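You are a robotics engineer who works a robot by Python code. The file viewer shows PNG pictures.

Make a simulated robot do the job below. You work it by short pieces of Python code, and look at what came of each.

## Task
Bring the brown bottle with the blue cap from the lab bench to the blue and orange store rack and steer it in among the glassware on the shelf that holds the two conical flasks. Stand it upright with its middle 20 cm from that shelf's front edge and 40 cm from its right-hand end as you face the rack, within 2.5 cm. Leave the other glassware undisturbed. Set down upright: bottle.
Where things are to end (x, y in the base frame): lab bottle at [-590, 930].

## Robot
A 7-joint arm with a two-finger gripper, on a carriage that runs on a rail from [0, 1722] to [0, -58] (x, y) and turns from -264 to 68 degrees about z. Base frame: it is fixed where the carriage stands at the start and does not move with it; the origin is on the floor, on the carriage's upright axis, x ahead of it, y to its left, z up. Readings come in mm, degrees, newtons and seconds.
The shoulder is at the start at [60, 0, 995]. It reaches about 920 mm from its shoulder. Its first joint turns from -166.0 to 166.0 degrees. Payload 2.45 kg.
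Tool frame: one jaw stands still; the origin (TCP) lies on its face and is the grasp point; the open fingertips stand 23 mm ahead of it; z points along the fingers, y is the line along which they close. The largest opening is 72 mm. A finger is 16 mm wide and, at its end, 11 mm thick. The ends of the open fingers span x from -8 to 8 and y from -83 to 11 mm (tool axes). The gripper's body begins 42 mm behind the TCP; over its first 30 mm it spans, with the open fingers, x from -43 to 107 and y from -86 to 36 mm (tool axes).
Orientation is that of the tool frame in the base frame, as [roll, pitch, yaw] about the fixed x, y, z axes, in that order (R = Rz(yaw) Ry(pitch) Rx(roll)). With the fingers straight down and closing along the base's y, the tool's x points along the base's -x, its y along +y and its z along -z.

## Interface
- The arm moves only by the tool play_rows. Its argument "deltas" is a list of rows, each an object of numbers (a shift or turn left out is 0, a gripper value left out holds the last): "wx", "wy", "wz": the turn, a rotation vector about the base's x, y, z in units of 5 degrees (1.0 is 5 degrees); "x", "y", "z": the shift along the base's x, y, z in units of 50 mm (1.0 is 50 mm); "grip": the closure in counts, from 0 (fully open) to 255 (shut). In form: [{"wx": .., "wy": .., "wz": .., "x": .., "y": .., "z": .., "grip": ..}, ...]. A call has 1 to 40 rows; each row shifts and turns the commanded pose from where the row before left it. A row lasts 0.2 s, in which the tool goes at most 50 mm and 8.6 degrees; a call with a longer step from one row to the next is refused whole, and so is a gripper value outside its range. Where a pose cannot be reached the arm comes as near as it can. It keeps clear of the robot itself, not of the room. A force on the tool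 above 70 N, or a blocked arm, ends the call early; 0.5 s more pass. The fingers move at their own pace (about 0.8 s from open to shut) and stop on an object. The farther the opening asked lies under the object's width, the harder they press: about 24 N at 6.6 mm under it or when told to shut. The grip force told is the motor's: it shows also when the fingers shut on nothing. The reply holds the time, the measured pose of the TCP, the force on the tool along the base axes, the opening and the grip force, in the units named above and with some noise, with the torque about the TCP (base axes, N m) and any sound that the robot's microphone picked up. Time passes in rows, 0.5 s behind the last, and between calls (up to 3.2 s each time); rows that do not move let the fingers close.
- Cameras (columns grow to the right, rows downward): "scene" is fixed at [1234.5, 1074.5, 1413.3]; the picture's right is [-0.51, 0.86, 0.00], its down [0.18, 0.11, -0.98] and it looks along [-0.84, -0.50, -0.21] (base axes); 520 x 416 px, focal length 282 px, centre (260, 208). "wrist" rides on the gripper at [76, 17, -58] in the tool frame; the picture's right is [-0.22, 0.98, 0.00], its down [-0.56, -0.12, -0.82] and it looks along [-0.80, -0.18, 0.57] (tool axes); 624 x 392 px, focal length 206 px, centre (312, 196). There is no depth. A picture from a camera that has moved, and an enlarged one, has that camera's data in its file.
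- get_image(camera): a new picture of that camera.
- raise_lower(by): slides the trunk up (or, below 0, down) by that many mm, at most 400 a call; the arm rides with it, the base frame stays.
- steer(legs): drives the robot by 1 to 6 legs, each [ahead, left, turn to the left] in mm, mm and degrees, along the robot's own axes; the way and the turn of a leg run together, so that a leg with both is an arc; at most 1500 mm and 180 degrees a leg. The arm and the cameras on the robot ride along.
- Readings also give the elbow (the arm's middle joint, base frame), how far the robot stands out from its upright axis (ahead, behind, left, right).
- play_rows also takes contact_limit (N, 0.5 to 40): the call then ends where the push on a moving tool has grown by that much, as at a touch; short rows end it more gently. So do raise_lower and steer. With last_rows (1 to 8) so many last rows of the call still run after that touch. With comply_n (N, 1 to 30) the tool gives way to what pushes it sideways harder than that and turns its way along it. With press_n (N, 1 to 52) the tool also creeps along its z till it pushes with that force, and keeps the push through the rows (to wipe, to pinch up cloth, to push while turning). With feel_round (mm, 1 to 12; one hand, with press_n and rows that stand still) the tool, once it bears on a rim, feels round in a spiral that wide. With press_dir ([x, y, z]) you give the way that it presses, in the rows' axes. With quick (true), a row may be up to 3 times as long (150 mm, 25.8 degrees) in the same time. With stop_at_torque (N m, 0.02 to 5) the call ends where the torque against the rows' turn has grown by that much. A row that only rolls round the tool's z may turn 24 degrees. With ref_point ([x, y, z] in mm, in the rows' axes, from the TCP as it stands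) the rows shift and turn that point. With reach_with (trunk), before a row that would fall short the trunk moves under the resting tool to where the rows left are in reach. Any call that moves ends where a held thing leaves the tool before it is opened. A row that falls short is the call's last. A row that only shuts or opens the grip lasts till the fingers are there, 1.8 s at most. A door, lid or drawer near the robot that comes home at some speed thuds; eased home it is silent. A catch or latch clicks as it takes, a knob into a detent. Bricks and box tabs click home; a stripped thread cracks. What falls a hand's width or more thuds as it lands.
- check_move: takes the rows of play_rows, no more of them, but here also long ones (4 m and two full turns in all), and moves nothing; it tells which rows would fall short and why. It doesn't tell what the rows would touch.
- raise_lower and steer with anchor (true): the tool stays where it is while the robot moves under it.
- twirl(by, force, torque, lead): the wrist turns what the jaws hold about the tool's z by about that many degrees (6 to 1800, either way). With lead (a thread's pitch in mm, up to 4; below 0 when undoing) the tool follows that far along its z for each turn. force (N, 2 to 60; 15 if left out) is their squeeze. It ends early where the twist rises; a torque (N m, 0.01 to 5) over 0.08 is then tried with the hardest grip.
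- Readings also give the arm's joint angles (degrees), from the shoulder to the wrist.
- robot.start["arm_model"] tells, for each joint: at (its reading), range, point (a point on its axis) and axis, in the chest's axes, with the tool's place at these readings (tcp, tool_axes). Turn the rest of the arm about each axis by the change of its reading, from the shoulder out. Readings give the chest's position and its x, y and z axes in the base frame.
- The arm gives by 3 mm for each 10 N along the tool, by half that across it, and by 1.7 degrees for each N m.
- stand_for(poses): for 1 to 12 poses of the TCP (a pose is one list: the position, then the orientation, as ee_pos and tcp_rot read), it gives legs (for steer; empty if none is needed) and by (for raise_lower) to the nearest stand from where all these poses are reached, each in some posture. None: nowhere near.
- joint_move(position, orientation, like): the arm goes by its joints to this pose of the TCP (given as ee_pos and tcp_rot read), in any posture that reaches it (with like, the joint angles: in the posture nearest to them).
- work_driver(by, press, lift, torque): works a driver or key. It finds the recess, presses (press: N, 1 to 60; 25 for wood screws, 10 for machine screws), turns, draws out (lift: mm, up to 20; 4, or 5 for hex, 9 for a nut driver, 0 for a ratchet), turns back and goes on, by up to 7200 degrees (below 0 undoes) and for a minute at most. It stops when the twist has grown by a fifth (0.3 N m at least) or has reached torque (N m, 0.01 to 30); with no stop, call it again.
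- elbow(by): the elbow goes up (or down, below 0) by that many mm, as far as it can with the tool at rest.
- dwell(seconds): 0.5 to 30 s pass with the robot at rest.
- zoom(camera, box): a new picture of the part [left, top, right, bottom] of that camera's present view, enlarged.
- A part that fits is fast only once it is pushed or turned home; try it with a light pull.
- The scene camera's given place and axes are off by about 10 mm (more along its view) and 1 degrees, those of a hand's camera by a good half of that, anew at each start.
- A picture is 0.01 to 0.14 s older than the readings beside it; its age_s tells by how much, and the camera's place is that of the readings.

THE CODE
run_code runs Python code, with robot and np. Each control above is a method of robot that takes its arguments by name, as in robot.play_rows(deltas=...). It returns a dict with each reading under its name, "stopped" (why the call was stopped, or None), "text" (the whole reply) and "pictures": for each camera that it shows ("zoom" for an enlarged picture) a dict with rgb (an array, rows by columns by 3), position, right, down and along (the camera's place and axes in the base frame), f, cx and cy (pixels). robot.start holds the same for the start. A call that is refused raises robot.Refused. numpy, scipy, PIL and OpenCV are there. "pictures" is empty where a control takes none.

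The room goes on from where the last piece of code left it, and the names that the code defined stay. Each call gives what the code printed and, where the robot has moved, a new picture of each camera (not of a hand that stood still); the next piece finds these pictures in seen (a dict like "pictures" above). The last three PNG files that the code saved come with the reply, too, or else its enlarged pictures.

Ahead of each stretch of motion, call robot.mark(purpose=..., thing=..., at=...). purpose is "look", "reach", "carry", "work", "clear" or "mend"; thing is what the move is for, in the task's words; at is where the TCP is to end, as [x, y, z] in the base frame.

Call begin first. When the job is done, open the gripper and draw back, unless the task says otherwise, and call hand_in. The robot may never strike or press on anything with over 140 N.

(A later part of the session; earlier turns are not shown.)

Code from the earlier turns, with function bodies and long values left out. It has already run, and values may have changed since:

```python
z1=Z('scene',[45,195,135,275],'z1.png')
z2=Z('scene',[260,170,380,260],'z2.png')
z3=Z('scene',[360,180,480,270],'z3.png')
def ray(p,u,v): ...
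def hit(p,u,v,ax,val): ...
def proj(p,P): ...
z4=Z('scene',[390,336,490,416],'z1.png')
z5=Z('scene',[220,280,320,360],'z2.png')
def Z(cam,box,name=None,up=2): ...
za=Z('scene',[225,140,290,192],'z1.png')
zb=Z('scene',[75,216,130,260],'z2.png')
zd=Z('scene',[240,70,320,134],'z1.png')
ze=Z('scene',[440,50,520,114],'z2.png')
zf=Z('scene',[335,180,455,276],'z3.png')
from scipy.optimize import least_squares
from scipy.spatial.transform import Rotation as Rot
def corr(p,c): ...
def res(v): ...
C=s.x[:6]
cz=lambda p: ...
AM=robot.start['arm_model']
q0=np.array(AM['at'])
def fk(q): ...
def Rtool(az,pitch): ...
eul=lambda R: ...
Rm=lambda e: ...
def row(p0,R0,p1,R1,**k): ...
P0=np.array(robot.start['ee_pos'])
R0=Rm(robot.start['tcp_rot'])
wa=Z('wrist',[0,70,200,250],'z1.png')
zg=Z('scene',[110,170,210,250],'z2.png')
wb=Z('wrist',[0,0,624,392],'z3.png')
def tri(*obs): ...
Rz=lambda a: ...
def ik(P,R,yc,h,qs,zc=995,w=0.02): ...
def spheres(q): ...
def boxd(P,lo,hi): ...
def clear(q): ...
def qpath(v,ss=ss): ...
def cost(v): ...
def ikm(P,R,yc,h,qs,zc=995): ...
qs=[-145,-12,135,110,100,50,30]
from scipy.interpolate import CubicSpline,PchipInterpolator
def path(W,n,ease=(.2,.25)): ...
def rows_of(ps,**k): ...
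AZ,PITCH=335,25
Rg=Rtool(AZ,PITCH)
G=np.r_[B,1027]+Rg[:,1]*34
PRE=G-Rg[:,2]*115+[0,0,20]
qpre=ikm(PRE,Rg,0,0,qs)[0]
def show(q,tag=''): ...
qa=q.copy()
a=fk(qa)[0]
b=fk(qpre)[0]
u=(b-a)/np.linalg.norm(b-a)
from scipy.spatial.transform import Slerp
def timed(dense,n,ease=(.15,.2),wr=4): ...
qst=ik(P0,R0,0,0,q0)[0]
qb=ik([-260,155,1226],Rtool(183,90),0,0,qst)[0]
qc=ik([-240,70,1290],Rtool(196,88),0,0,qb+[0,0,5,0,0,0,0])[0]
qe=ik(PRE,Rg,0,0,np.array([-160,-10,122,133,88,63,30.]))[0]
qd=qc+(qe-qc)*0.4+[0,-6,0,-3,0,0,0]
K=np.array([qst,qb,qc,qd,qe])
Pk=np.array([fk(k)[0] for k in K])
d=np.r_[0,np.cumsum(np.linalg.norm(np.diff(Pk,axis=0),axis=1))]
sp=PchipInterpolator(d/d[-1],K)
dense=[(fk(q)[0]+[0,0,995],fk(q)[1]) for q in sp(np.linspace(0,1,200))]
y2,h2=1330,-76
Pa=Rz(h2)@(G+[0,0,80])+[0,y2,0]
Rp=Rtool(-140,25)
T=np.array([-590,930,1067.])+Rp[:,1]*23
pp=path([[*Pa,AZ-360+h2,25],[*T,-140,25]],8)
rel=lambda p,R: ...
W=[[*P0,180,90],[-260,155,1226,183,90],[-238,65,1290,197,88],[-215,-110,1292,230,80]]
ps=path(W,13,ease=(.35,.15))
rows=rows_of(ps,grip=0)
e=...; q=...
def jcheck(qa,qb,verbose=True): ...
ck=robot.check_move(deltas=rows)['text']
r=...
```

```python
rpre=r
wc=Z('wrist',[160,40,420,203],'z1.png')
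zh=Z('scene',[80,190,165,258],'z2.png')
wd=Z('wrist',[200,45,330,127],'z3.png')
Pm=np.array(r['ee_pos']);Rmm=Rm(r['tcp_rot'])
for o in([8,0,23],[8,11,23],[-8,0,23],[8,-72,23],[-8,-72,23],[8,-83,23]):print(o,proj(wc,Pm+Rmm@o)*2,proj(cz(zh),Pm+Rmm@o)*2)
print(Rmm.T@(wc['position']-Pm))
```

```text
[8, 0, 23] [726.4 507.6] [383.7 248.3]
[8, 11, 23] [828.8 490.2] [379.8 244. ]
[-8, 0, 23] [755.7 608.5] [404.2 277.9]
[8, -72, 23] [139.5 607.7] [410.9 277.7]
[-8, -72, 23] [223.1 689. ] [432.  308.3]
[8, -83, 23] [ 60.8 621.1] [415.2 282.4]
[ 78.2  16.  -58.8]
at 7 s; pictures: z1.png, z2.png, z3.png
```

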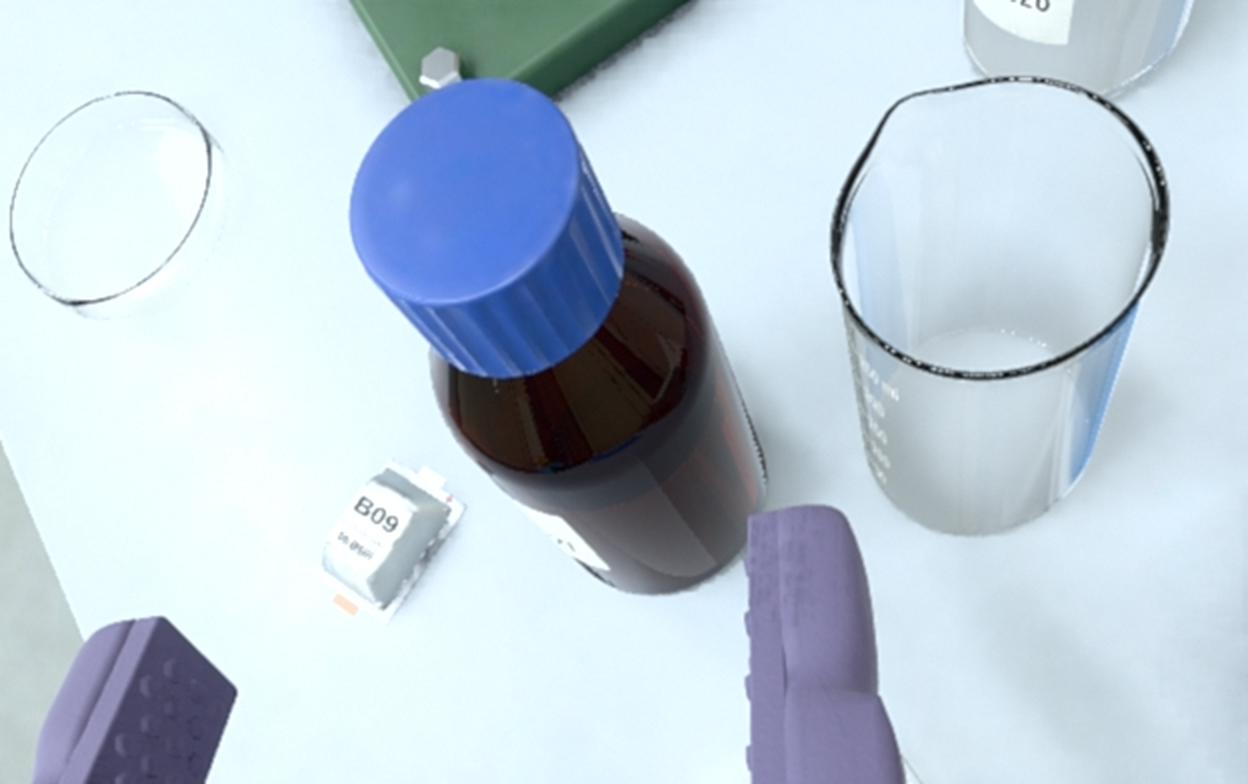

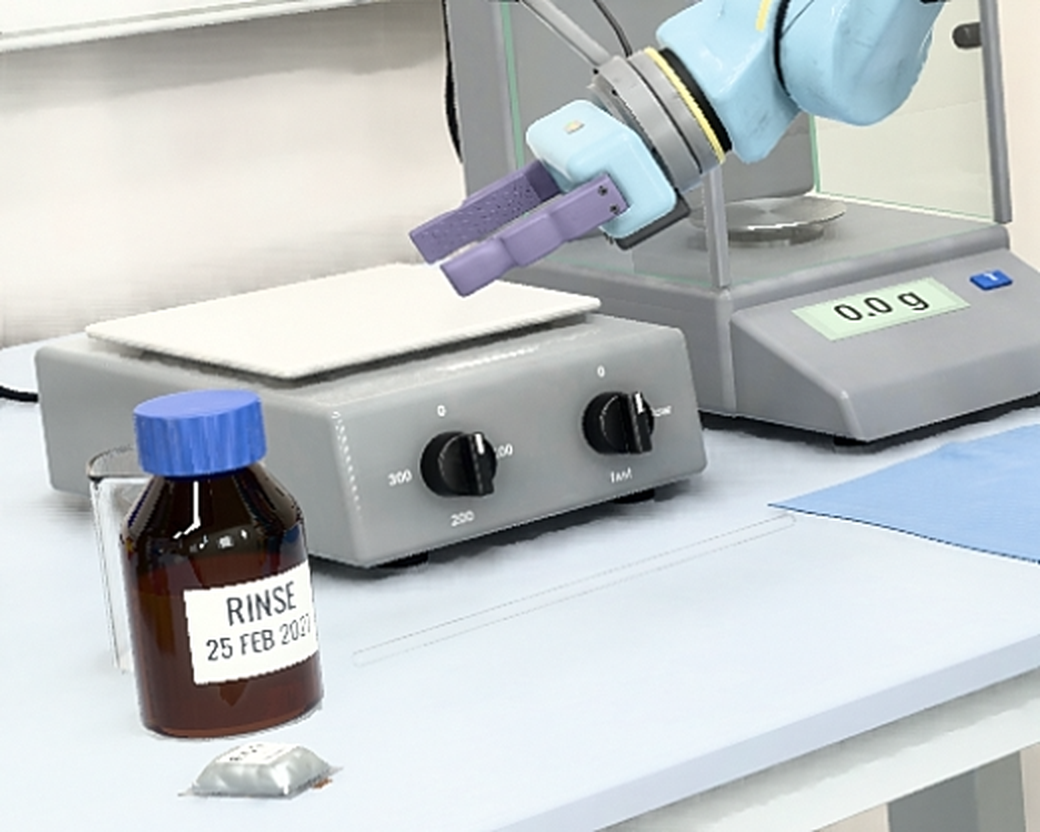

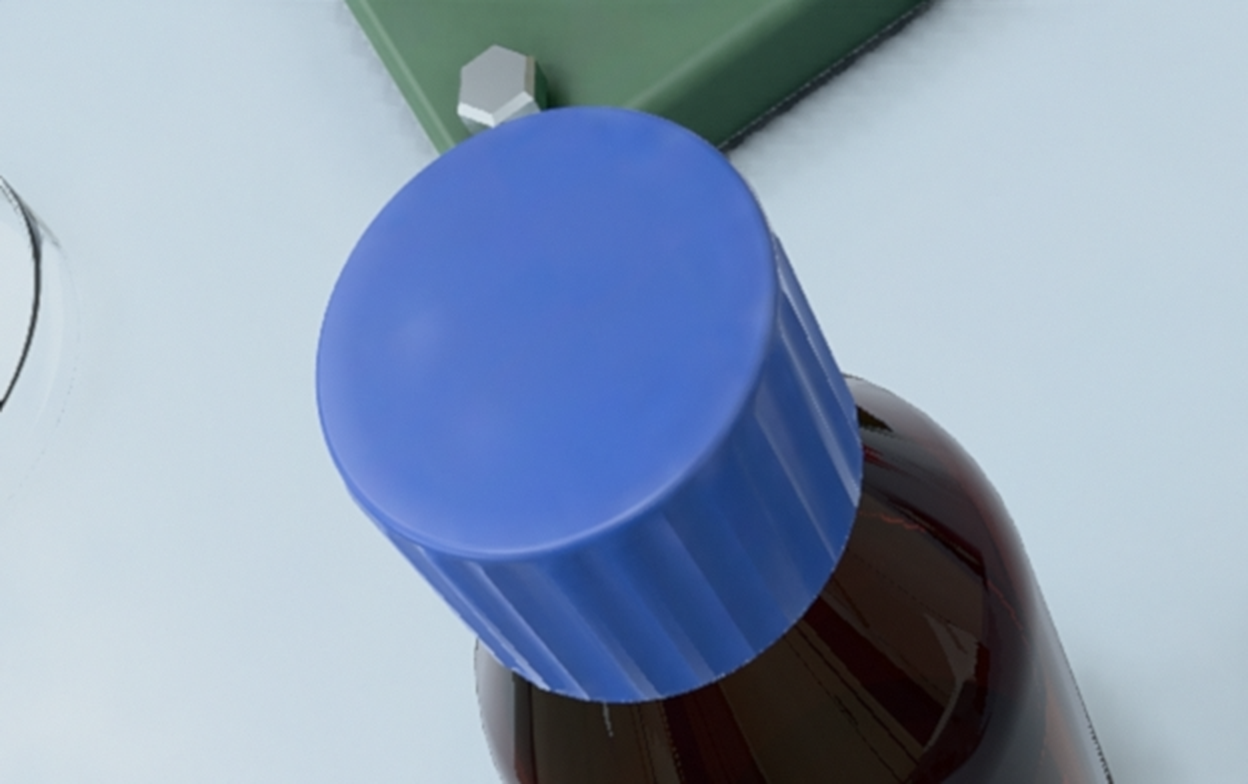

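```python
wf=seen['wrist']
print('tcp from cam',wc['position']-Rg@[76,17,-58],PRE,[robot.get_image(camera='wrist')['pictures']['wrist']['position'] for _ in range(2)])
Rt=Slerp([0,1],Rot.from_matrix([Rg,Rmm]))(0.5).as_matrix();Pt=(PRE+Pm+wc['position']-Rg@[76,17,-58])/3
def cw(p,c,R):
    return corr(p,np.r_[R@c[:3],R@c[3:6]])
def circ(p,uvs,cx,cy,z,rad):
    return [np.hypot(*(hit(p,u/2,v/2,2,z)[:2]-[cx,cy]))-rad for u,v in uvs]
def circpx(p,uvs,cx,cy,z,rad):
    a=np.linspace(0,2*np.pi,1441);Pp=np.c_[cx+rad*np.cos(a),cy+rad*np.sin(a),np.full_like(a,z)]-p['position']
    zz=Pp@p['along'];U=np.c_[p['cx']+p['f']*(Pp@p['right'])/zz,p['cy']+p['f']*(Pp@p['down'])/zz];out=[]
    for uv in uvs:
        d=U-np.array(uv)/2;i=int(np.argmin((d**2).sum(1)))%1440;t=U[i+1]-U[i];t/=np.linalg.norm(t);out.append(d[i,0]*t[1]-d[i,1]*t[0])
    return np.array(out)
common=[((z1,124,306),(wd,494/2,75/2)),((zb,540/2,88/2),(wf,535,117)),((zb,592/2,719/2),(wc,345/2,604/2)),((zg,342/2,637/2),(wf,478,334))]
common0=[((zg,652/2,545/2),(wa,322/2,399/2)),((zg,531/2,444/2),(wa,121/2,517/2))]
def skew(a,b):
    o1,d1=ray(*a);o2,d2=ray(*b);n=np.cross(d1,d2);return (o1-o2)@n/np.linalg.norm(n)
def res2(v):
    c=v[:6];X,y0,y1,H=v[6:10];w=v[10:16];bx,by,zt,zc,z0,rc,rb,hw=v[16:24];r=[]
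    def pt(p,P,uv,s=1.0): r.extend((proj(corr(p,c),P)-np.array(uv))/p['f']*282/0.25*s)
    pt(za,[-299.1,198.7+5.5,1178.6],(581/2,773/2)); pt(za,[-299.1,198.7-77.5,1178.6],(401/2,757/2))
    pt(z4,[X,y1,0],(279.5,381),.5); pt(z5,[X,y0,0],(197,307),.5)
    pt(zd,[X,y0,H],(241/2,238/2),.5); pt(ze,[X,y1,H],(801/2,134/2),.5)
    for o,uv in(([hw,0,23],(411,236)),([-hw,0,23],(430,264)),([hw,-72,23],(440,264)),([-hw,-72,23],(461,295))):pt(zh,Pt+Rt@o,np.array(uv)/2)
    for o,uv in(([hw,0,23],(748,516)),([hw,-72,23],(161,616)),([-hw,-72,23],(238,690))):r.extend((proj(cw(wc,w,Rt),Pt+Rt@o)*2-uv)/4)
    for a,b in common:r.append(skew((corr(a[0],c),*a[1:]),(cw(b[0],w,Rt),*b[1:]))/1.5)
    for a,b in common0:r.append(skew((corr(a[0],c),*a[1:]),(cw(b[0],w,R0),*b[1:]))/4)
    Wd,Wc,Zb=cw(wd,w,Rt),cw(wc,w,Rt),corr(zb,c)
    r.extend(circpx(Wd,[(600,106),(440,155),(317,370),(350,490),(490,556),(670,490),(776,280),(720,150)],bx,by,zt,rc)/2)
    r.extend(circpx(Wd,[(510,668),(625,703),(750,660),(835,568),(862,470)],bx,by,zc,rc)/2)
    r.extend(circpx(Wc,[(650,594),(700,581),(740,550),(766,480),(610,583)],bx,by,z0+2,rb)/2)
    r.extend(circpx(Zb,[(301,149),(430,110),(497,121),(360,117),(370,161)],bx,by,zt,rc)/2)
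    r.extend(circpx(Zb,[(375,244),(312,231),(450,235),(505,207)],bx,by,zc,rc)/2)
    r.extend(circpx(Zb,[(315,625),(400,648),(500,636),(593,585)],bx,by,z0+2,rb)/2)
    r.extend(c[:3]/1.0); r.extend(c[3:6]/12);r.extend(w[:3]/.6);r.extend(w[3:]/5);r.append((hw-7.7)/.4)
    return np.array(r)
s=least_squares(res2,np.r_[C,-400,125,1320,1795,np.zeros(6),415,-388,1038,1015,904,23.5,35,7.7],diff_step=None,x_scale=1.0)
v=s.x;print(np.round(v,2).tolist());print(s.fun)
C=v[:6];CW=v[10:16]
print('sd',np.sqrt(np.diag(np.linalg.inv(s.jac.T@s.jac))))
print('shelf',hit(cz(z2),14,226,0,v[6]-2),hit(cz(z2),519,300,0,v[6]-2),hit(cz(z3),436,308,0,v[6]-2))
Wc=cw(wc,CW,Rt)
for z in(985,995,1005):print('beaker rim',[hit(Wc,u/2,vv/2,2,z) for u,vv in((833,240),(1166,215),(1020,77),(980,377))])
print('beaker base',hit(Wc,985/2,432/2,2,v[20]),'edge',hit(Wc,0,445/2,2,v[20]),hit(Wc,82/2,640/2,2,v[20]))
```

```text
tcp from cam [ 305.9 -374.1 1097.1] [ 306.2 -374.8 1095.6] [array([ 280.2, -380.9, 1190.5]), array([ 280.2, -380.9, 1190.5])]
[0.17, 0.13, -1.13, 24.47, 3.63, 12.44, -394.48, 127.21, 1329.11, 1800.1, 0.26, -0.12, -0.07, 2.55, -1.97, 0.66, 437.62, -375.29, 1040.33, 1014.91, 900.45, 23.24, 34.13, 7.68]
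[-0.  -0.3  0.6  0.1 -0.   0.2  0.1 -0.3  0.  -0.  -0.  -0.   0.1 -0.1
  0.1 -0.1 -0.5  0.  -0.9 -0.6 -0.4  0.4  0.1 -0.5  0.4  0.2 -1.2  0.5
  0.3 -0.1  0.   0.1 -0.4 -0.2 -0.7  0.2 -0.4 -0.7 -0.2  0.1  0.5  0.4
 -0.   0.2  0.1  0.  -0.4 -0.2  0.2 -0.3  0.7  0.7  0.6  1.   1.4 -0.3
  0.5 -0.3  0.4  0.4 -0.   0.3  0.   0.2  0.1 -1.1  2.   0.3  1.   0.4
 -0.2 -0.1  0.5 -0.4  0.1 -0.1]
sd [0.1 0.1 0.2 4.3 5.2 3.1 5.1 4.3 3.  2.9 0.2 0.2 0.3 0.7 0.7 0.7 0.7 0.5
 0.7 0.8 1.1 0.2 0.5 0.3]
shelf [-396.5  165.9  949.3] [-396.5  915.1  945.9] [-396.5 1290.3  944.1]
beaker rim [array([ 422.9, -440.6,  985. ]), array([ 383.1, -500.3,  985. ]), array([ 431.2, -495.2,  985. ]), array([ 374.7, -448.9,  985. ])]
beaker rim [array([ 416.1, -437.6,  995. ]), array([ 378.2, -494.4,  995. ]), array([ 424.1, -489.6,  995. ]), array([ 370.2, -445.6,  995. ])]
beaker rim [array([ 409.4, -434.7, 1005. ]), array([ 373.4, -488.6, 1005. ]), array([ 416.9, -484. , 1005. ]), array([ 365.8, -442.3, 1005. ])]
beaker base [ 396.1 -468.7  900.5] edge [ 605.2 -170.5  900.5] [ 513.6 -170.8  900.5]
at 7 s; pictures: none, as the robot has not moved
```

```python
B=v[16:18].copy();RC=v[21]
cap=np.r_[B,1028.]
G=cap+Rg[:,1]*(RC+3)
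mid=cap+Rg[:,1]*(RC+9)-Rg[:,2]*50+[0,0,2]
ps=path([[*PRE,AZ,PITCH],[*mid,AZ,PITCH],[*G,AZ,PITCH]],10,ease=(.25,.6));rows=rows_of(ps,grip=0)
robot.mark(purpose='reach',thing='brown bottle with the blue cap',at=G.round().tolist())
r=robot.play_rows(deltas=rows);print(G,r['text']);CMD=(G,Rg)
we=Z('wrist',[150,100,400,257],'z1.png');zi=Z('scene',[75,200,145,256],'z2.png')
```

```text
max step 20.3 0.0
[ 426.5 -399.1 1028. ] clock: 9.7
ee_pos: [426.6, -399.5, 1028.1]
tcp_rot: [-179.5, -64.8, -25.4]
contact_force: [0.4, 0.4, 0.1]
torque: [-0.01, 0.01, 0.03]
finger_gap: 71.9
grasp_force: 0.0
joint angles: [-156.5, -27.4, 138.4, 125.1, 109.3, 62.2, 25.5]
elbow: [246.3, -108.8, 1343.3]
joints allow a turn about the tool's z of: [150.0, -200.0]
trunk travel left (down, up): [-478.0, 112.0]
robot x, y, heading: [1.3, -3.1, 0.1]
stands out: [484.0, 228.0, 1932.0, 423.0]
chest position: [0.3, 0.5, 995.0]
chest axes: [[1.0, 0.0, -0.0001], [0.0, 1.0, 0.0001], [0.0001, -0.0001, 1.0]]
at 10 s; pictures: scene, wrist, z1.png, z2.png
```

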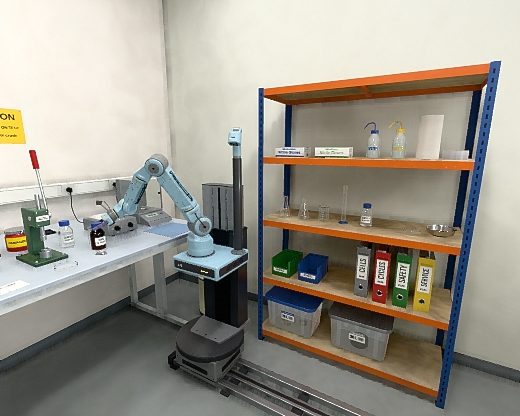

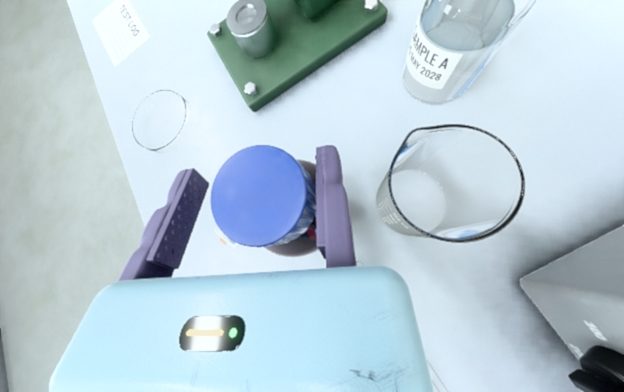

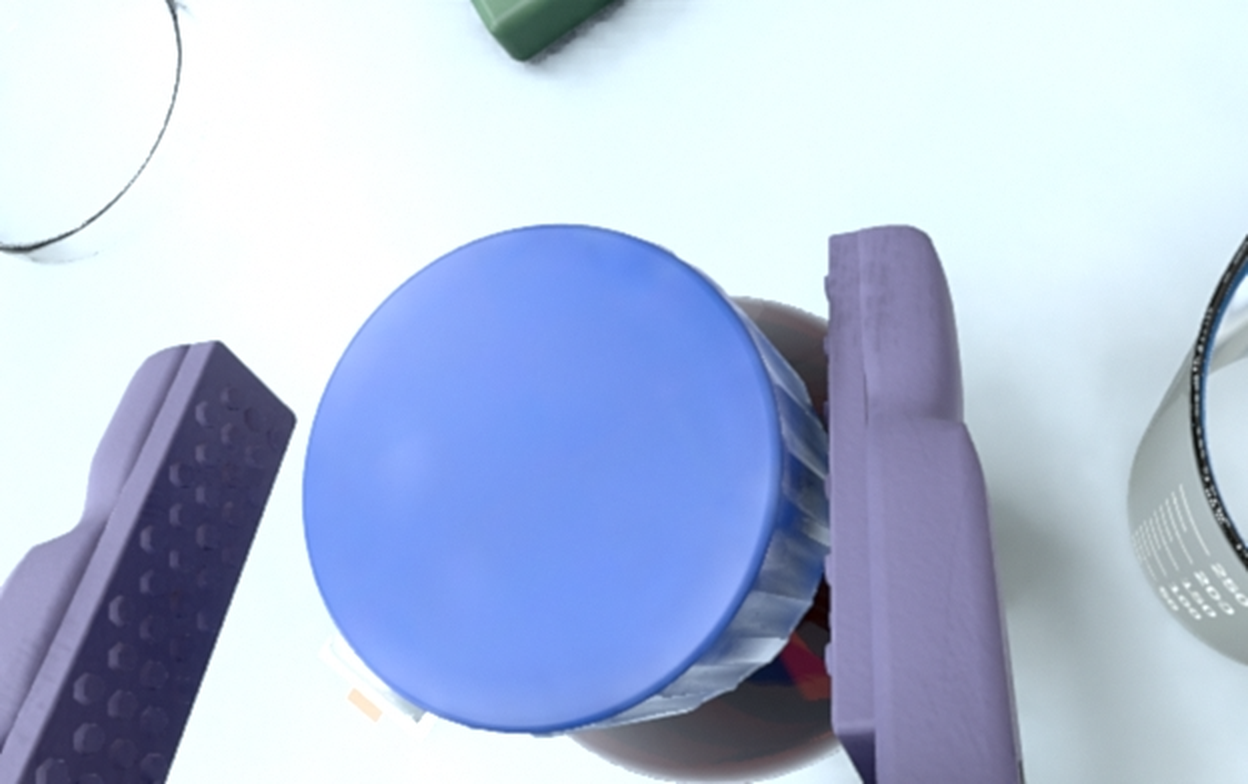

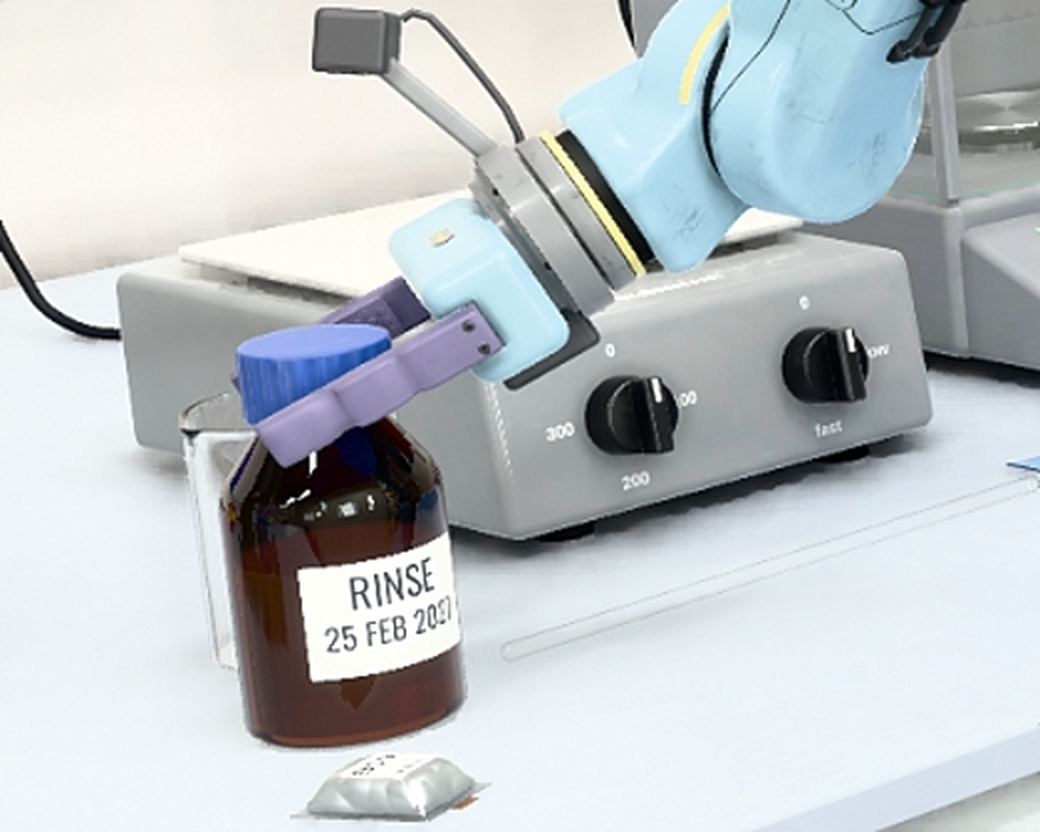

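```python
def cam_tool(p):
    # tool pose from the wrist picture's own camera data
    A=np.c_[wb['right'],wb['down'],wb['along']];Bm=np.c_[p['right'],p['down'],p['along']]
    R=Bm@A.T@np.array(AM['tool_axes']).T
    return p['position']-R@[76,17,-58],R
def capfit(p,uvs,x0):
    P,R=cam_tool(p);Wp=cw(p,CW,R)
    s=least_squares(lambda x:circpx(Wp,uvs,*x,RC),x0)
    return s.x,R.T@(s.x-[0,0,12.5]-P),s.fun
cuv=[(560,224),(400,277),(304,490),(350,650),(530,733),(700,664),(783,470),(735,305)]
c,ct,f=capfit(we,cuv,np.r_[B,1040]);print(c,ct,f)
gap=float(np.clip(-ct[1]-RC,0,4.5));print('gap',gap)
G2=G-Rg[:,1]*gap
r=robot.play_rows(deltas=[row(G,Rg,G2,Rg,grip=60),dict(grip=255)]);print(r['text']);CMD=(G2,Rg)
rgrip=r
wg=Z('wrist',[150,100,400,257]);zgrip=Z('scene',[75,200,145,256])
if 40<r['finger_gap']<50:
    L=G2+[0,0,80]
    robot.mark(purpose='carry',thing='brown bottle with the blue cap',at=L.round().tolist())
    r=robot.play_rows(deltas=rows_of(path([[*G2,AZ,PITCH],[*L,AZ,PITCH]],6,ease=(.5,.4)),grip=255));print(r['text']);CMD=(L,Rg)
we2=Z('wrist',[150,100,400,257],'z1.png');zi=Z('scene',[70,195,140,251],'z2.png')
```

```text
[ 438.2 -376.3 1040.6] [ -0.7 -25.5   1.4] [-1.5  2.4 -1.3  0.5 -1.   1.5 -0.8  0.4]
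gap 2.274410200986104
clock: 10.9
ee_pos: [427.4, -397.2, 1027.7]
tcp_rot: [-179.9, -65.1, -24.9]
contact_force: [0.8, 0.5, 0.8]
torque: [-0.04, -0.03, 0.0]
finger_gap: 45.4
grasp_force: 23.9
joint angles: [-156.8, -27.4, 138.4, 125.6, 109.8, 62.5, 24.7]
elbow: [245.4, -106.0, 1341.3]
joints allow a turn about the tool's z of: [150.0, -200.0]
trunk travel left (down, up): [-478.0, 112.0]
robot x, y, heading: [1.3, -3.1, 0.1]
stands out: [473.0, 228.0, 1932.0, 420.0]
chest position: [0.2, 0.7, 995.1]
chest axes: [[1.0, 0.0, 0.0], [0.0, 1.0, -0.0001], [0.0, 0.0001, 1.0]]
max step 19.6 0.0
clock: 12.6
ee_pos: [427.6, -397.9, 1108.2]
tcp_rot: [179.5, -65.1, -24.5]
contact_force: [1.3, -1.0, -3.9]
torque: [-0.09, -0.01, -0.01]
finger_gap: 45.4
grasp_force: 23.8
joint angles: [-159.9, -17.6, 136.4, 120.0, 100.4, 50.1, 41.3]
elbow: [190.7, -75.5, 1372.7]
joints allow a turn about the tool's z of: [130.0, -210.0]
trunk travel left (down, up): [-478.0, 112.0]
robot x, y, heading: [1.3, -3.1, 0.1]
stands out: [473.0, 228.0, 1932.0, 421.0]
chest position: [0.4, 0.4, 995.0]
chest axes: [[1.0, 0.0, -0.0002], [0.0, 1.0, 0.0002], [0.0002, -0.0002, 1.0]]
at 13 s; pictures: scene, wrist, z1.png, z2.png
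```

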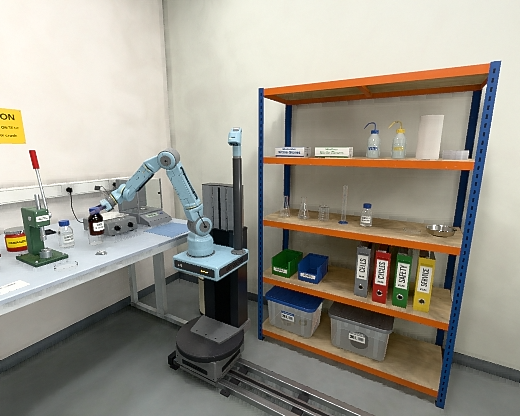

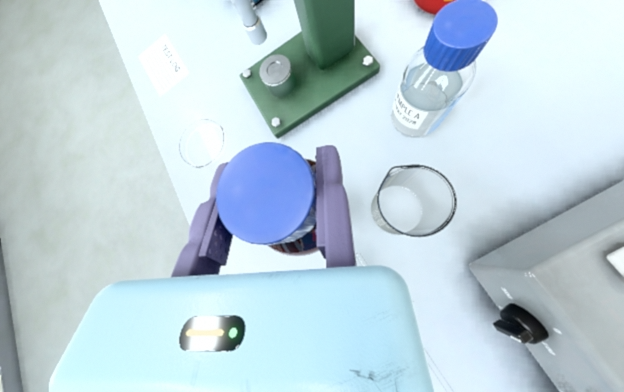

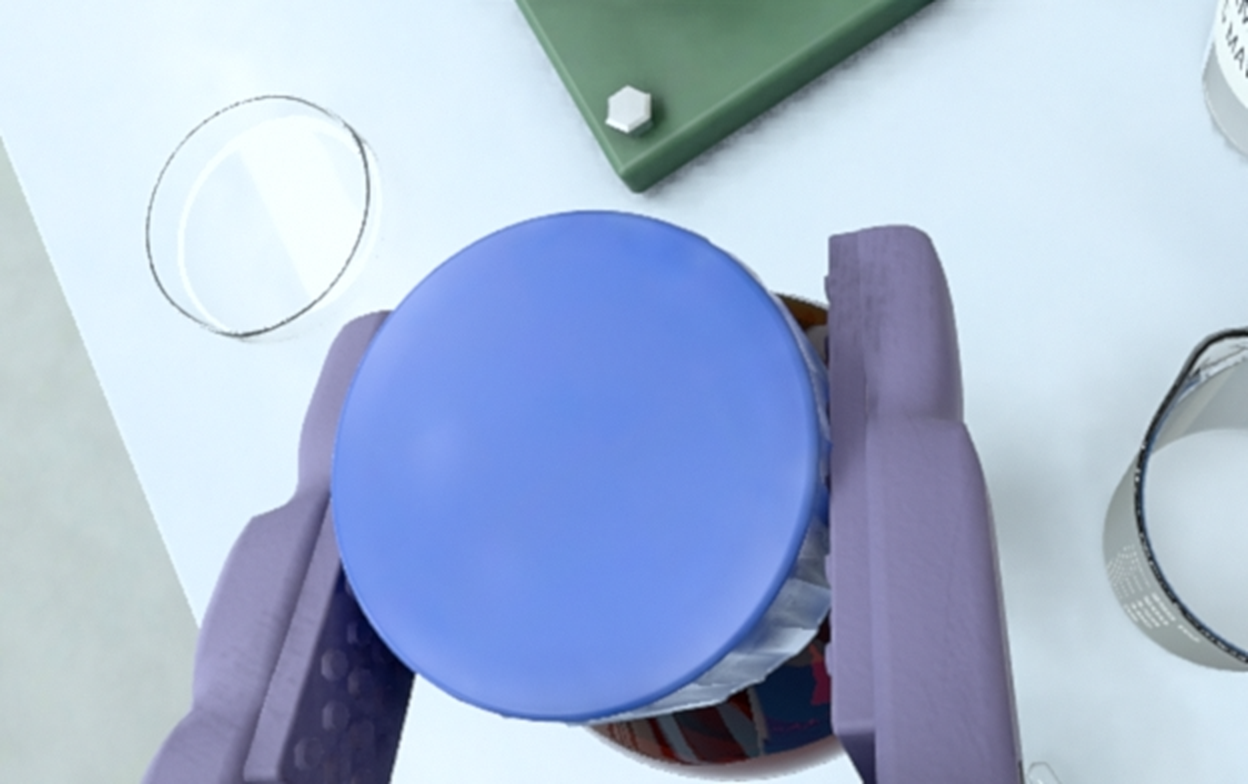

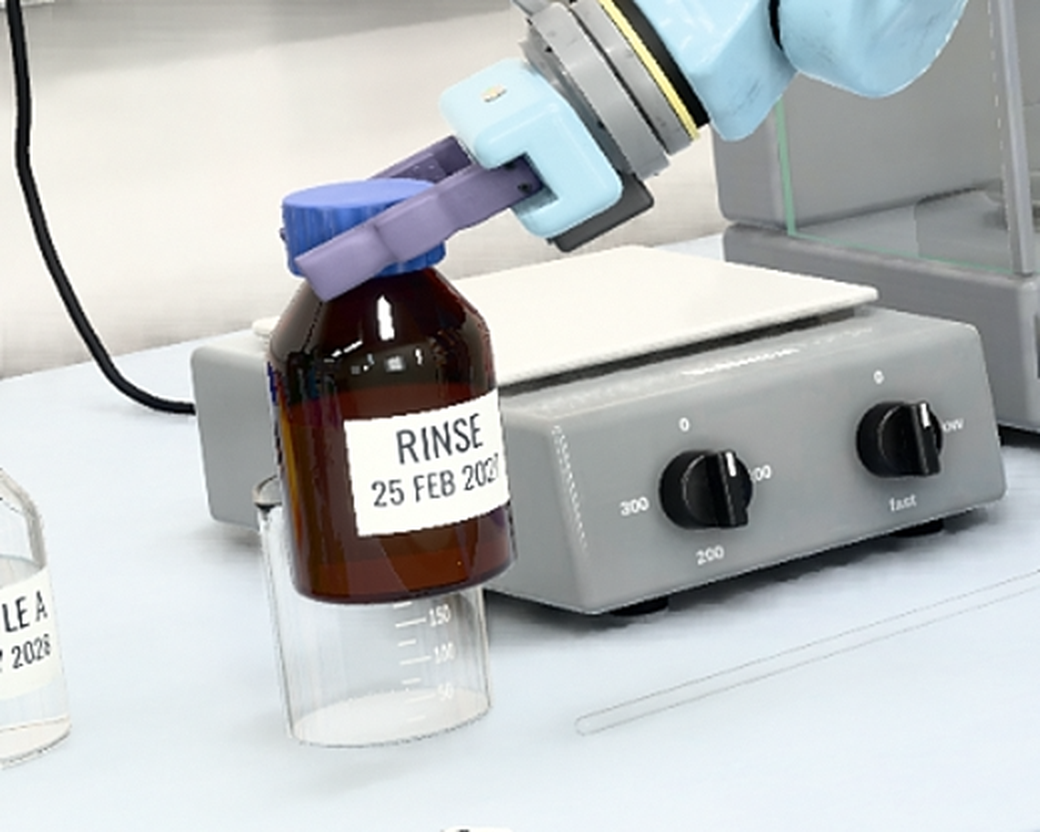

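```python
cuv2=[(595,210),(430,270),(333,470),(390,650),(565,721),(730,652),(817,460),(770,292)]
print(capfit(we2,cuv2,np.r_[B,1120]))
Hs=946
print('sampleB',hit(cz(zf),269/2,388/2,2,Hs),'petri',hit(cz(zf),667/2,450/2,2,Hs),'cyl',hit(cz(zf),71/2,374/2,2,Hs),'bowl',hit(cz(zf),915/2,465/2,2,Hs))
print('upper beam underside',hit(cz(za),1039/2,388/2,0,-396))
y2,h2=1330,-76
for s in np.linspace(0,1,6):
    h=h2*s;yy=250+(y2-250)*s;S,rr=spheres(np.array(r['joint angles']));S=S@Rz(h).T
    print(Rz(h)@np.r_[438,-376,980]+[0,yy,0],'arm min x',round((S[:,0]-rr).min()))
Rp=Rtool(-142,25);T=np.array([-590,930,Hs+127.5])+Rp[:,1]*23
print(robot.check_move(deltas=[row(*CMD,*rel(T,Rp))])['text'])
print(robot.stand_for(poses=[[-880,1500,1090]+eul(Rtool(180,0)).tolist()])['text'])
zj=Z('scene',[350,190,430,254],'z1.png')
```

```text
(array([ 438.6, -376.3, 1120.2]), array([ -0.6, -22.6,   2.2]), array([-0.6,  0.4, -0.9,  1. , -0.5,  0.4, -1. ,  1.1]))
sampleB [-614.4  805.6  946. ] petri [-583.1 1069.6  946. ] cyl [-580.4  667.6  946. ] bowl [-627.9 1215.4  946. ]
upper beam underside [-396.   355.8 1330.1]
[ 438. -126.  980.] arm min x 34
[324.1 -11.7 980. ] arm min x 25
[187.5 136.1 980. ] arm min x 9
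[ 37.8 322.  980. ] arm min x -98
[-114.5  548.2  980. ] arm min x -209
[-258.9  814.   980. ] arm min x -322
every row is in reach
solution.py:74: UserWarning: Gimbal lock detected. Setting third angle to zero since it is not possible to uniquely determine all angles.
legs: None
by: None
at 13 s; pictures: scene, wrist, z1.png
```

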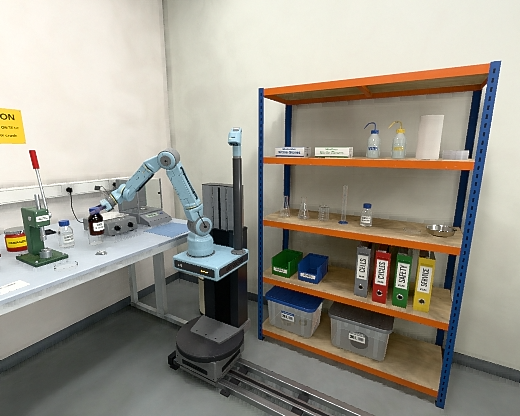

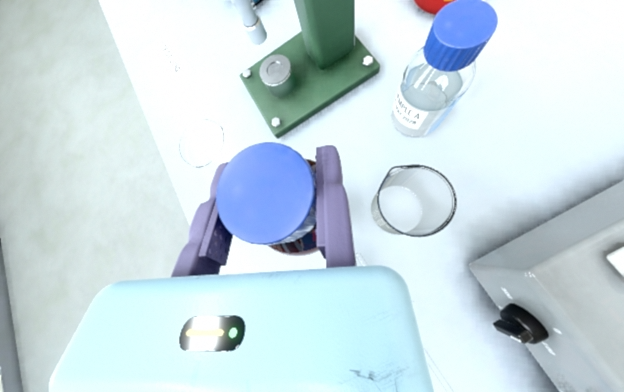

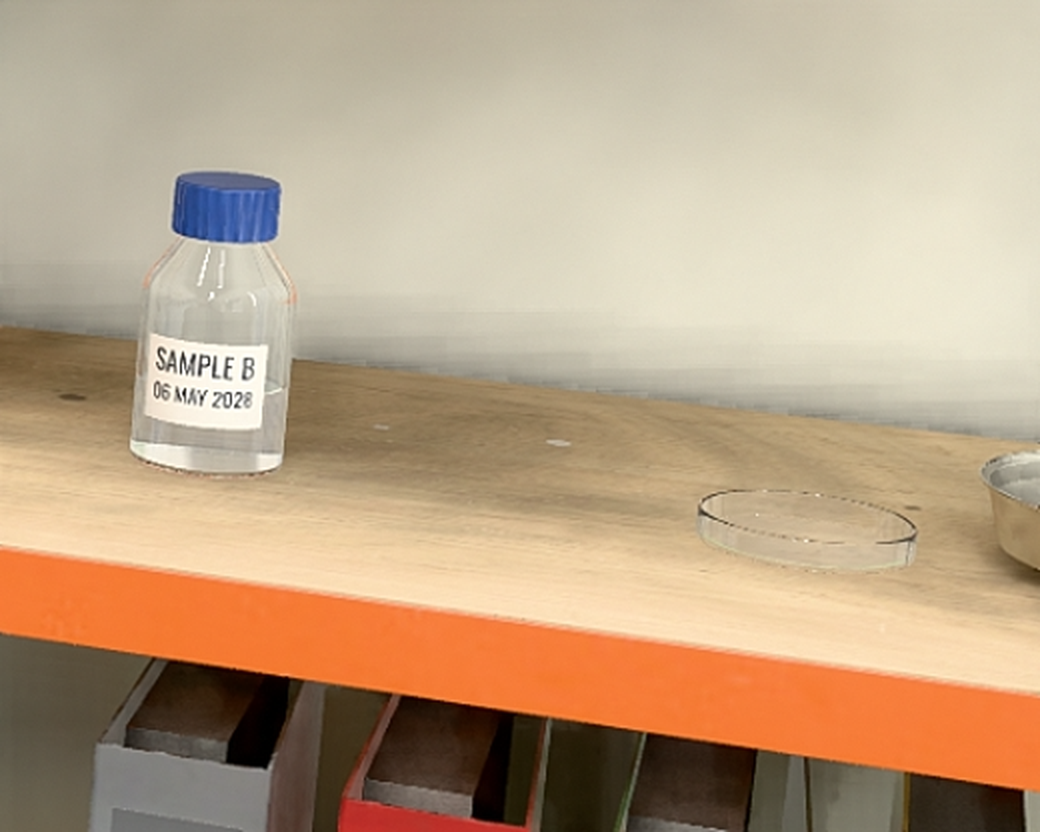

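```python
robot.mark(purpose='carry',thing='brown bottle with the blue cap',at=T.round().tolist())
r=robot.steer(legs=[[0,250,0],[0,1130,-74]]);print(r['text'])
```

```text
clock: 51.4
ee_pos: [-260.8, 575.3, 1109.0]
tcp_rot: [179.5, -65.0, -98.1]
contact_force: [0.7, -0.3, -4.1]
torque: [-0.01, 0.09, 0.0]
finger_gap: 45.4
grasp_force: 23.8
joint angles: [-159.9, -17.7, 136.5, 120.0, 100.5, 50.1, 41.3]
elbow: [-19.5, 894.1, 1374.5]
trunk travel left (down, up): [-478.0, 112.0]
robot x, y, heading: [-2.3, 1099.1, -73.6]
stands out: [1345.0, 835.0, 352.0, 502.0]
chest position: [-1.1, 1098.5, 994.8]
chest axes: [[0.282, -0.9594, -0.0001], [0.9594, 0.282, 0.0003], [-0.0002, -0.0002, 1.0]]
cut short: leg 2
at 51 s; pictures: scene, wrist
```

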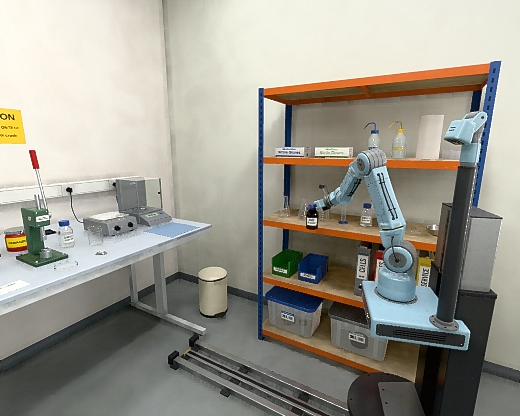

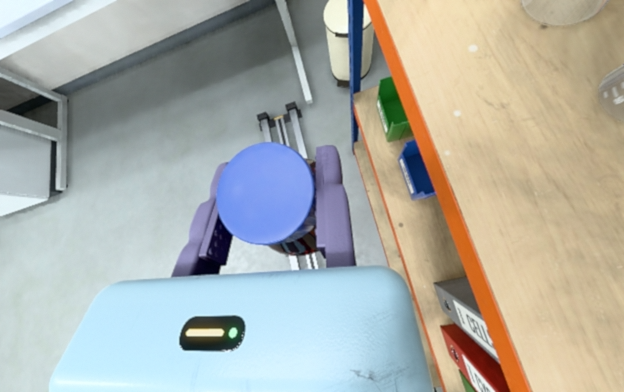

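```python
rst=r
wh=Z('wrist',[312,0,624,392],'z1.png')
wf2=robot.get_image(camera='wrist')['pictures']['wrist']
Pn,Rn=cam_tool(wf2);print(Pn,eul(Rn))
W2=cw(wf2,CW,Rn)
im=wf2['rgb'].astype(float);sat=(im[...,0]-im[...,2])/(im[...,0]+1)
E=[]
for vv in range(10,390,25):
    u0=int(378+vv*(530-378)/392);seg=sat[vv,u0-12:u0+14];k=np.where(seg>0.55)[0].max()
    E.append((u0-12+k+0.5+(seg[k]-.55)/(seg[k]-seg[k+1]),vv+.5))
o,d1=ray(cz(zj),0,548/2);_,d2=ray(cz(zj),1039/2,694/2);n=np.cross(d1,d2)
for u,vv in E[::2]:
    o2,d=ray(W2,u,vv);print(o2+d*((o-o2)@n)/(d@n))
y2,h2=1098.5,-73.6
az0=-25+h2;Pc=(np.array(r['ee_pos'])+Pn)/2
AZP=-150;Rp=Rtool(AZP,25);off=np.array([-0.6,-22.6,2.2])
T=np.array([-590,930,0.])-Rp@off;T[2]=Hs+127.5;print(T)
W=[[*Pc,az0,25],[-385,805,1108,-120,25],[-490,915,1102,-139,25],[T[0],T[1],T[2]+16,AZP,25]]
ps=path(W,24,ease=(.25,.45));rows=rows_of(ps,grip=255)
q=np.array(r['joint angles'])
for p,R in ps:
    q,e=ik(p,R,y2,h2,q);S,rr=spheres(q);S=S@Rz(h2).T+[0,y2,995];b=p+R@off
    dB=(boxd(S,np.array([-614,806,946]),np.array([-614,806,1086]))-rr-34).min()
    dU=(boxd(S,np.array([-850,127,1328]),np.array([-390,1330,1370]))-rr).min()
    print(p,q,e,'self',round(clear(q)),'bottle-B',round(np.hypot(*(b[:2]-[-614,806]))-68),'hand-B',round(dB),'upper',round(dU))
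print(robot.check_move(deltas=rows)['text'])
```

```text
[-261.6  574.5 1109.8] [179.5 -65.  -98.1]
[-392.6  308.2  945. ]
[-392.5  395.   945.2]
[-392.5  471.8  945.4]
[-393.1  540.5  945.3]
[-394.   602.2  945.2]
[-393.3  657.5  945.6]
[-393.5  707.8  945.6]
[-393.6  753.7  945.7]
[-599.8  950.4 1073.5]
max step 30.4 3.8
[-261.2  574.9 1109.4] [-159.9  -17.7  136.5  119.6  100.2   49.9   42. ] 0.0 self 144 bottle-B 375 hand-B 304 upper 132
[-262.7  578.8 1109.4] [-159.7  -17.4  136.3  120.   100.1   50.    41.7] 0.0 self 144 bottle-B 372 hand-B 303 upper 131
[-267.   590.3 1109.4] [-159.2  -16.5  135.8  121.3   99.9   50.2   40.9] 0.0 self 142 bottle-B 362 hand-B 299 upper 128
[-274.2  608.4 1109.4] [-158.3  -15.2  134.9  123.    99.5   50.6   39.8] 0.0 self 139 bottle-B 347 hand-B 294 upper 123
[-284.   631.4 1109.3] [-157.   -13.6  133.7  125.1   98.8   51.2   38.5] 0.0 self 135 bottle-B 328 hand-B 282 upper 117
[-296.1  657.5 1109.2] [-155.3  -12.   132.3  127.    97.8   51.8   37.3] 0.0 self 131 bottle-B 305 hand-B 265 upper 110
[-309.8  684.6 1109.1] [-153.3  -10.8  130.7  128.7   96.6   52.6   36.4] 0.0 self 128 bottle-B 282 hand-B 247 upper 103
[-324.3  711.2 1108.9] [-151.    -9.9  129.1  129.8   95.3   53.5   35.7] 0.0 self 125 bottle-B 259 hand-B 231 upper 97
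[-339.5  736.9 1108.7] [-148.6   -9.4  127.5  130.5   93.9   54.6   35.2] 0.0 self 123 bottle-B 237 hand-B 216 upper 91
[-355.2  761.8 1108.5] [-146.1   -9.5  125.9  130.8   92.6   56.    34.9] 0.0 self 122 bottle-B 216 hand-B 203 upper 87
[-371.4  785.8 1108.2] [-143.3  -10.   124.4  130.7   91.3   57.5   34.7] 0.0 self 121 bottle-B 196 hand-B 187 upper 84
[-388.   809.1 1107.9] [-140.5  -10.9  123.1  130.2   90.3   59.2   34.7] 0.0 self 121 bottle-B 177 hand-B 169 upper 84
[-405.3  832.6 1107.4] [-137.5  -12.2  121.8  129.5   89.8   60.8   34.8] 0.0 self 122 bottle-B 159 hand-B 152 upper 84
[-423.6  855.9 1106.5] [-134.6  -13.9  120.8  128.6   89.8   62.2   35.1] 0.0 self 122 bottle-B 142 hand-B 138 upper 85
[-443.   877.8 1105.3] [-131.5  -16.   120.   127.2   90.4   63.4   35.7] 0.0 self 123 bottle-B 127 hand-B 127 upper 86
[-463.3  896.9 1103.9] [-128.7  -18.6  119.5  125.4   91.3   64.5   36.7] 0.0 self 125 bottle-B 113 hand-B 118 upper 85
[-484.2  911.8 1102.4] [-126.1  -21.3  119.3  123.1   92.4   65.2   38.2] 0.0 self 126 bottle-B 100 hand-B 110 upper 80
[-505.5  922.7 1100.7] [-123.7  -24.3  119.5  120.4   93.7   65.7   40. ] 0.0 self 127 bottle-B 88 hand-B 103 upper 72
[-526.7  931.6 1098.5] [-121.5  -27.2  119.7  117.5   94.9   66.    42. ] 0.0 self 128 bottle-B 78 hand-B 90 upper 65
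[-546.9  938.6 1096.2] [-119.6  -29.9  120.   114.6   96.    66.    44.1] 0.0 self 129 bottle-B 70 hand-B 73 upper 61
[-564.8  943.7 1094. ] [-118.   -32.3  120.3  111.9   97.1   65.8   46.1] 0.0 self 129 bottle-B 64 hand-B 59 upper 57
[-579.6  947.1 1092.1] [-116.8  -34.3  120.5  109.5   98.    65.4   48. ] 0.0 self 129 bottle-B 61 hand-B 48 upper 54
[-590.7  949.1 1090.7] [-116.   -35.7  120.7  107.7   98.6   65.    49.4] 0.0 self 129 bottle-B 59 hand-B 42 upper 53
[-597.5  950.1 1089.8] [-115.5  -36.6  120.8  106.5   99.    64.7   50.4] 0.0 self 129 bottle-B 58 hand-B 38 upper 52
[-599.8  950.4 1089.5] [-115.3  -36.9  120.8  106.1   99.1   64.6   50.7] 0.0 self 129 bottle-B 58 hand-B 37 upper 52
every row is in reach
at 51 s; pictures: scene, wrist, z1.png
```

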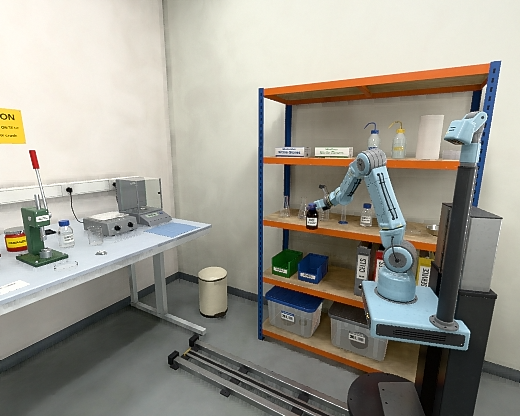

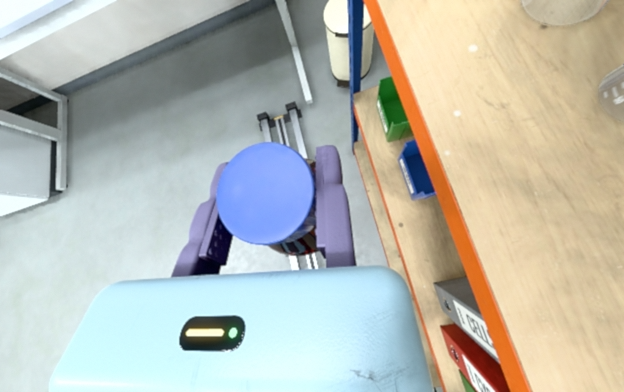

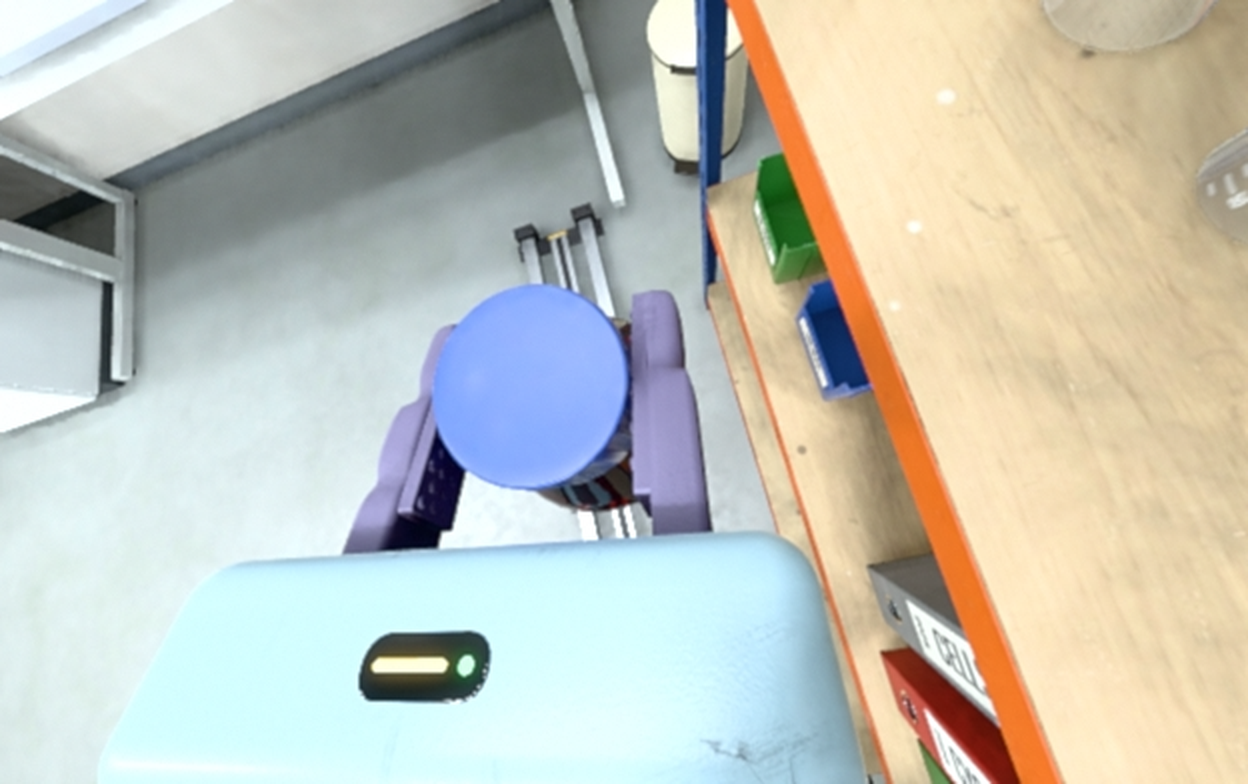

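```python
Hs=945.5
t1=robot.check_move(deltas=[dict(x=8.0,wz=8.0)])['text'];print(t1)
AZP=-160;Rp=Rtool(AZP,25)
T=np.array([-591,930,0.])-Rp@off;T[2]=Hs+127.5;print(T)
HOV=T+[0,0,14]
W=[[*Pc,az0,25],[-385,805,1108,-124,25],[-490,915,1101,-147,25],[*HOV,AZP,25]]
ps=path(W,24,ease=(.25,.45));rows=rows_of(ps,grip=255)
q=np.array(r['joint angles']);mB=mU=mc=999
for p,R in ps:
    q,e=ik(p,R,y2,h2,q);S,rr=spheres(q);S=S@Rz(h2).T+[0,y2,995]
    mB=min(mB,(boxd(S,np.array([-614,806,946]),np.array([-614,806,1086]))-rr-34).min())
    mU=min(mU,(boxd(S,np.array([-850,127,1328]),np.array([-390,1330,1370]))-rr).min());mc=min(mc,clear(q))
t2=robot.check_move(deltas=rows)['text'];print(q,mB,mU,mc,t2)
if t1.startswith('every') and t2.startswith('every') and mB>35 and mU>45:
    robot.mark(purpose='carry',thing='brown bottle with the blue cap',at=T.round().tolist())
    r=robot.play_rows(deltas=rows);print(r['text']);CMD=(HOV,Rp)
    zk=Z('scene',[330,150,450,246],'z1.png')
```

```text
would fall short: row 1 (row 1: joint 1, 3 at its end (1 is at the shoulder); short by 286.0 mm and 28.0 degrees; another posture of the arm reaches the last pose; with reach_with the robot looks for a place from which the rows are in reach)
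[-597.1  951.8 1073. ]
max step 30.7 4.5
[-120.2  -36.   119.5  109.1  109.6   52.2   54.4] 29.47689294816638 58.716096675673754 120.27491886497029 every row is in reach
at 51 s; pictures: scene, wrist
```

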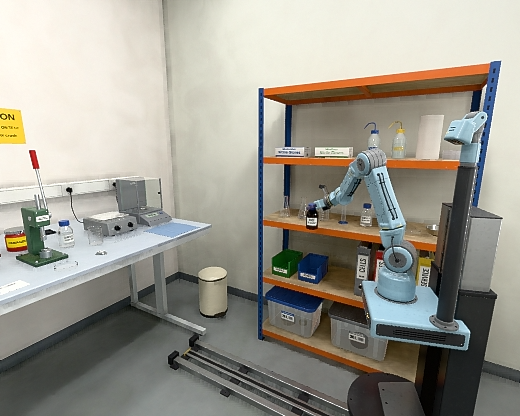

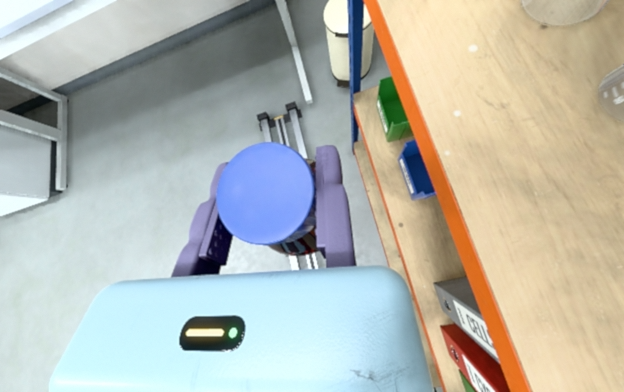

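```python
t1=robot.check_move(deltas=[dict(y=5.0)])['text'];print(t1)
AZP=-150;Rp=Rtool(AZP,25)
T=np.array([-591,930,0.])-Rp@off;T[2]=Hs+127.5;print(T)
HOV=T+[0,0,14]
W=[[*Pc,az0,25],[-385,805,1108,-120,25],[-490,915,1101,-139,25],[*HOV,AZP,25]]
ps=path(W,24,ease=(.25,.45));rows=rows_of(ps,grip=255)
t2=robot.check_move(deltas=rows)['text'];print(t2)
if t1.startswith('every') and t2.startswith('every'):
    robot.mark(purpose='carry',thing='brown bottle with the blue cap',at=T.round().tolist())
    r=robot.play_rows(deltas=rows);print(r['text']);CMD=(HOV,Rp)
    zk=Z('scene',[330,150,450,246],'z1.png')
```

```text
every row is in reach
[-600.8  950.4 1073. ]
max step 30.5 3.8
every row is in reach
clock: 56.5
ee_pos: [-600.4, 950.3, 1084.0]
tcp_rot: [179.1, -64.9, -148.8]
contact_force: [-0.1, -0.3, -3.1]
torque: [0.06, 0.09, 0.01]
finger_gap: 45.4
grasp_force: 23.6
joint angles: [-115.7, -38.0, 119.7, 106.3, 99.2, 66.1, 49.8]
elbow: [-203.5, 887.9, 1301.2]
joints allow a turn about the tool's z of: [120.0, -220.0]
trunk travel left (down, up): [-478.0, 112.0]
robot x, y, heading: [-2.3, 1099.2, -73.6]
stands out: [1345.0, 835.0, 352.0, 644.0]
chest position: [-1.1, 1098.7, 994.8]
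chest axes: [[0.2819, -0.9594, -0.0001], [0.9594, 0.2819, 0.0002], [-0.0002, -0.0001, 1.0]]
at 57 s; pictures: scene, wrist, z1.png
```

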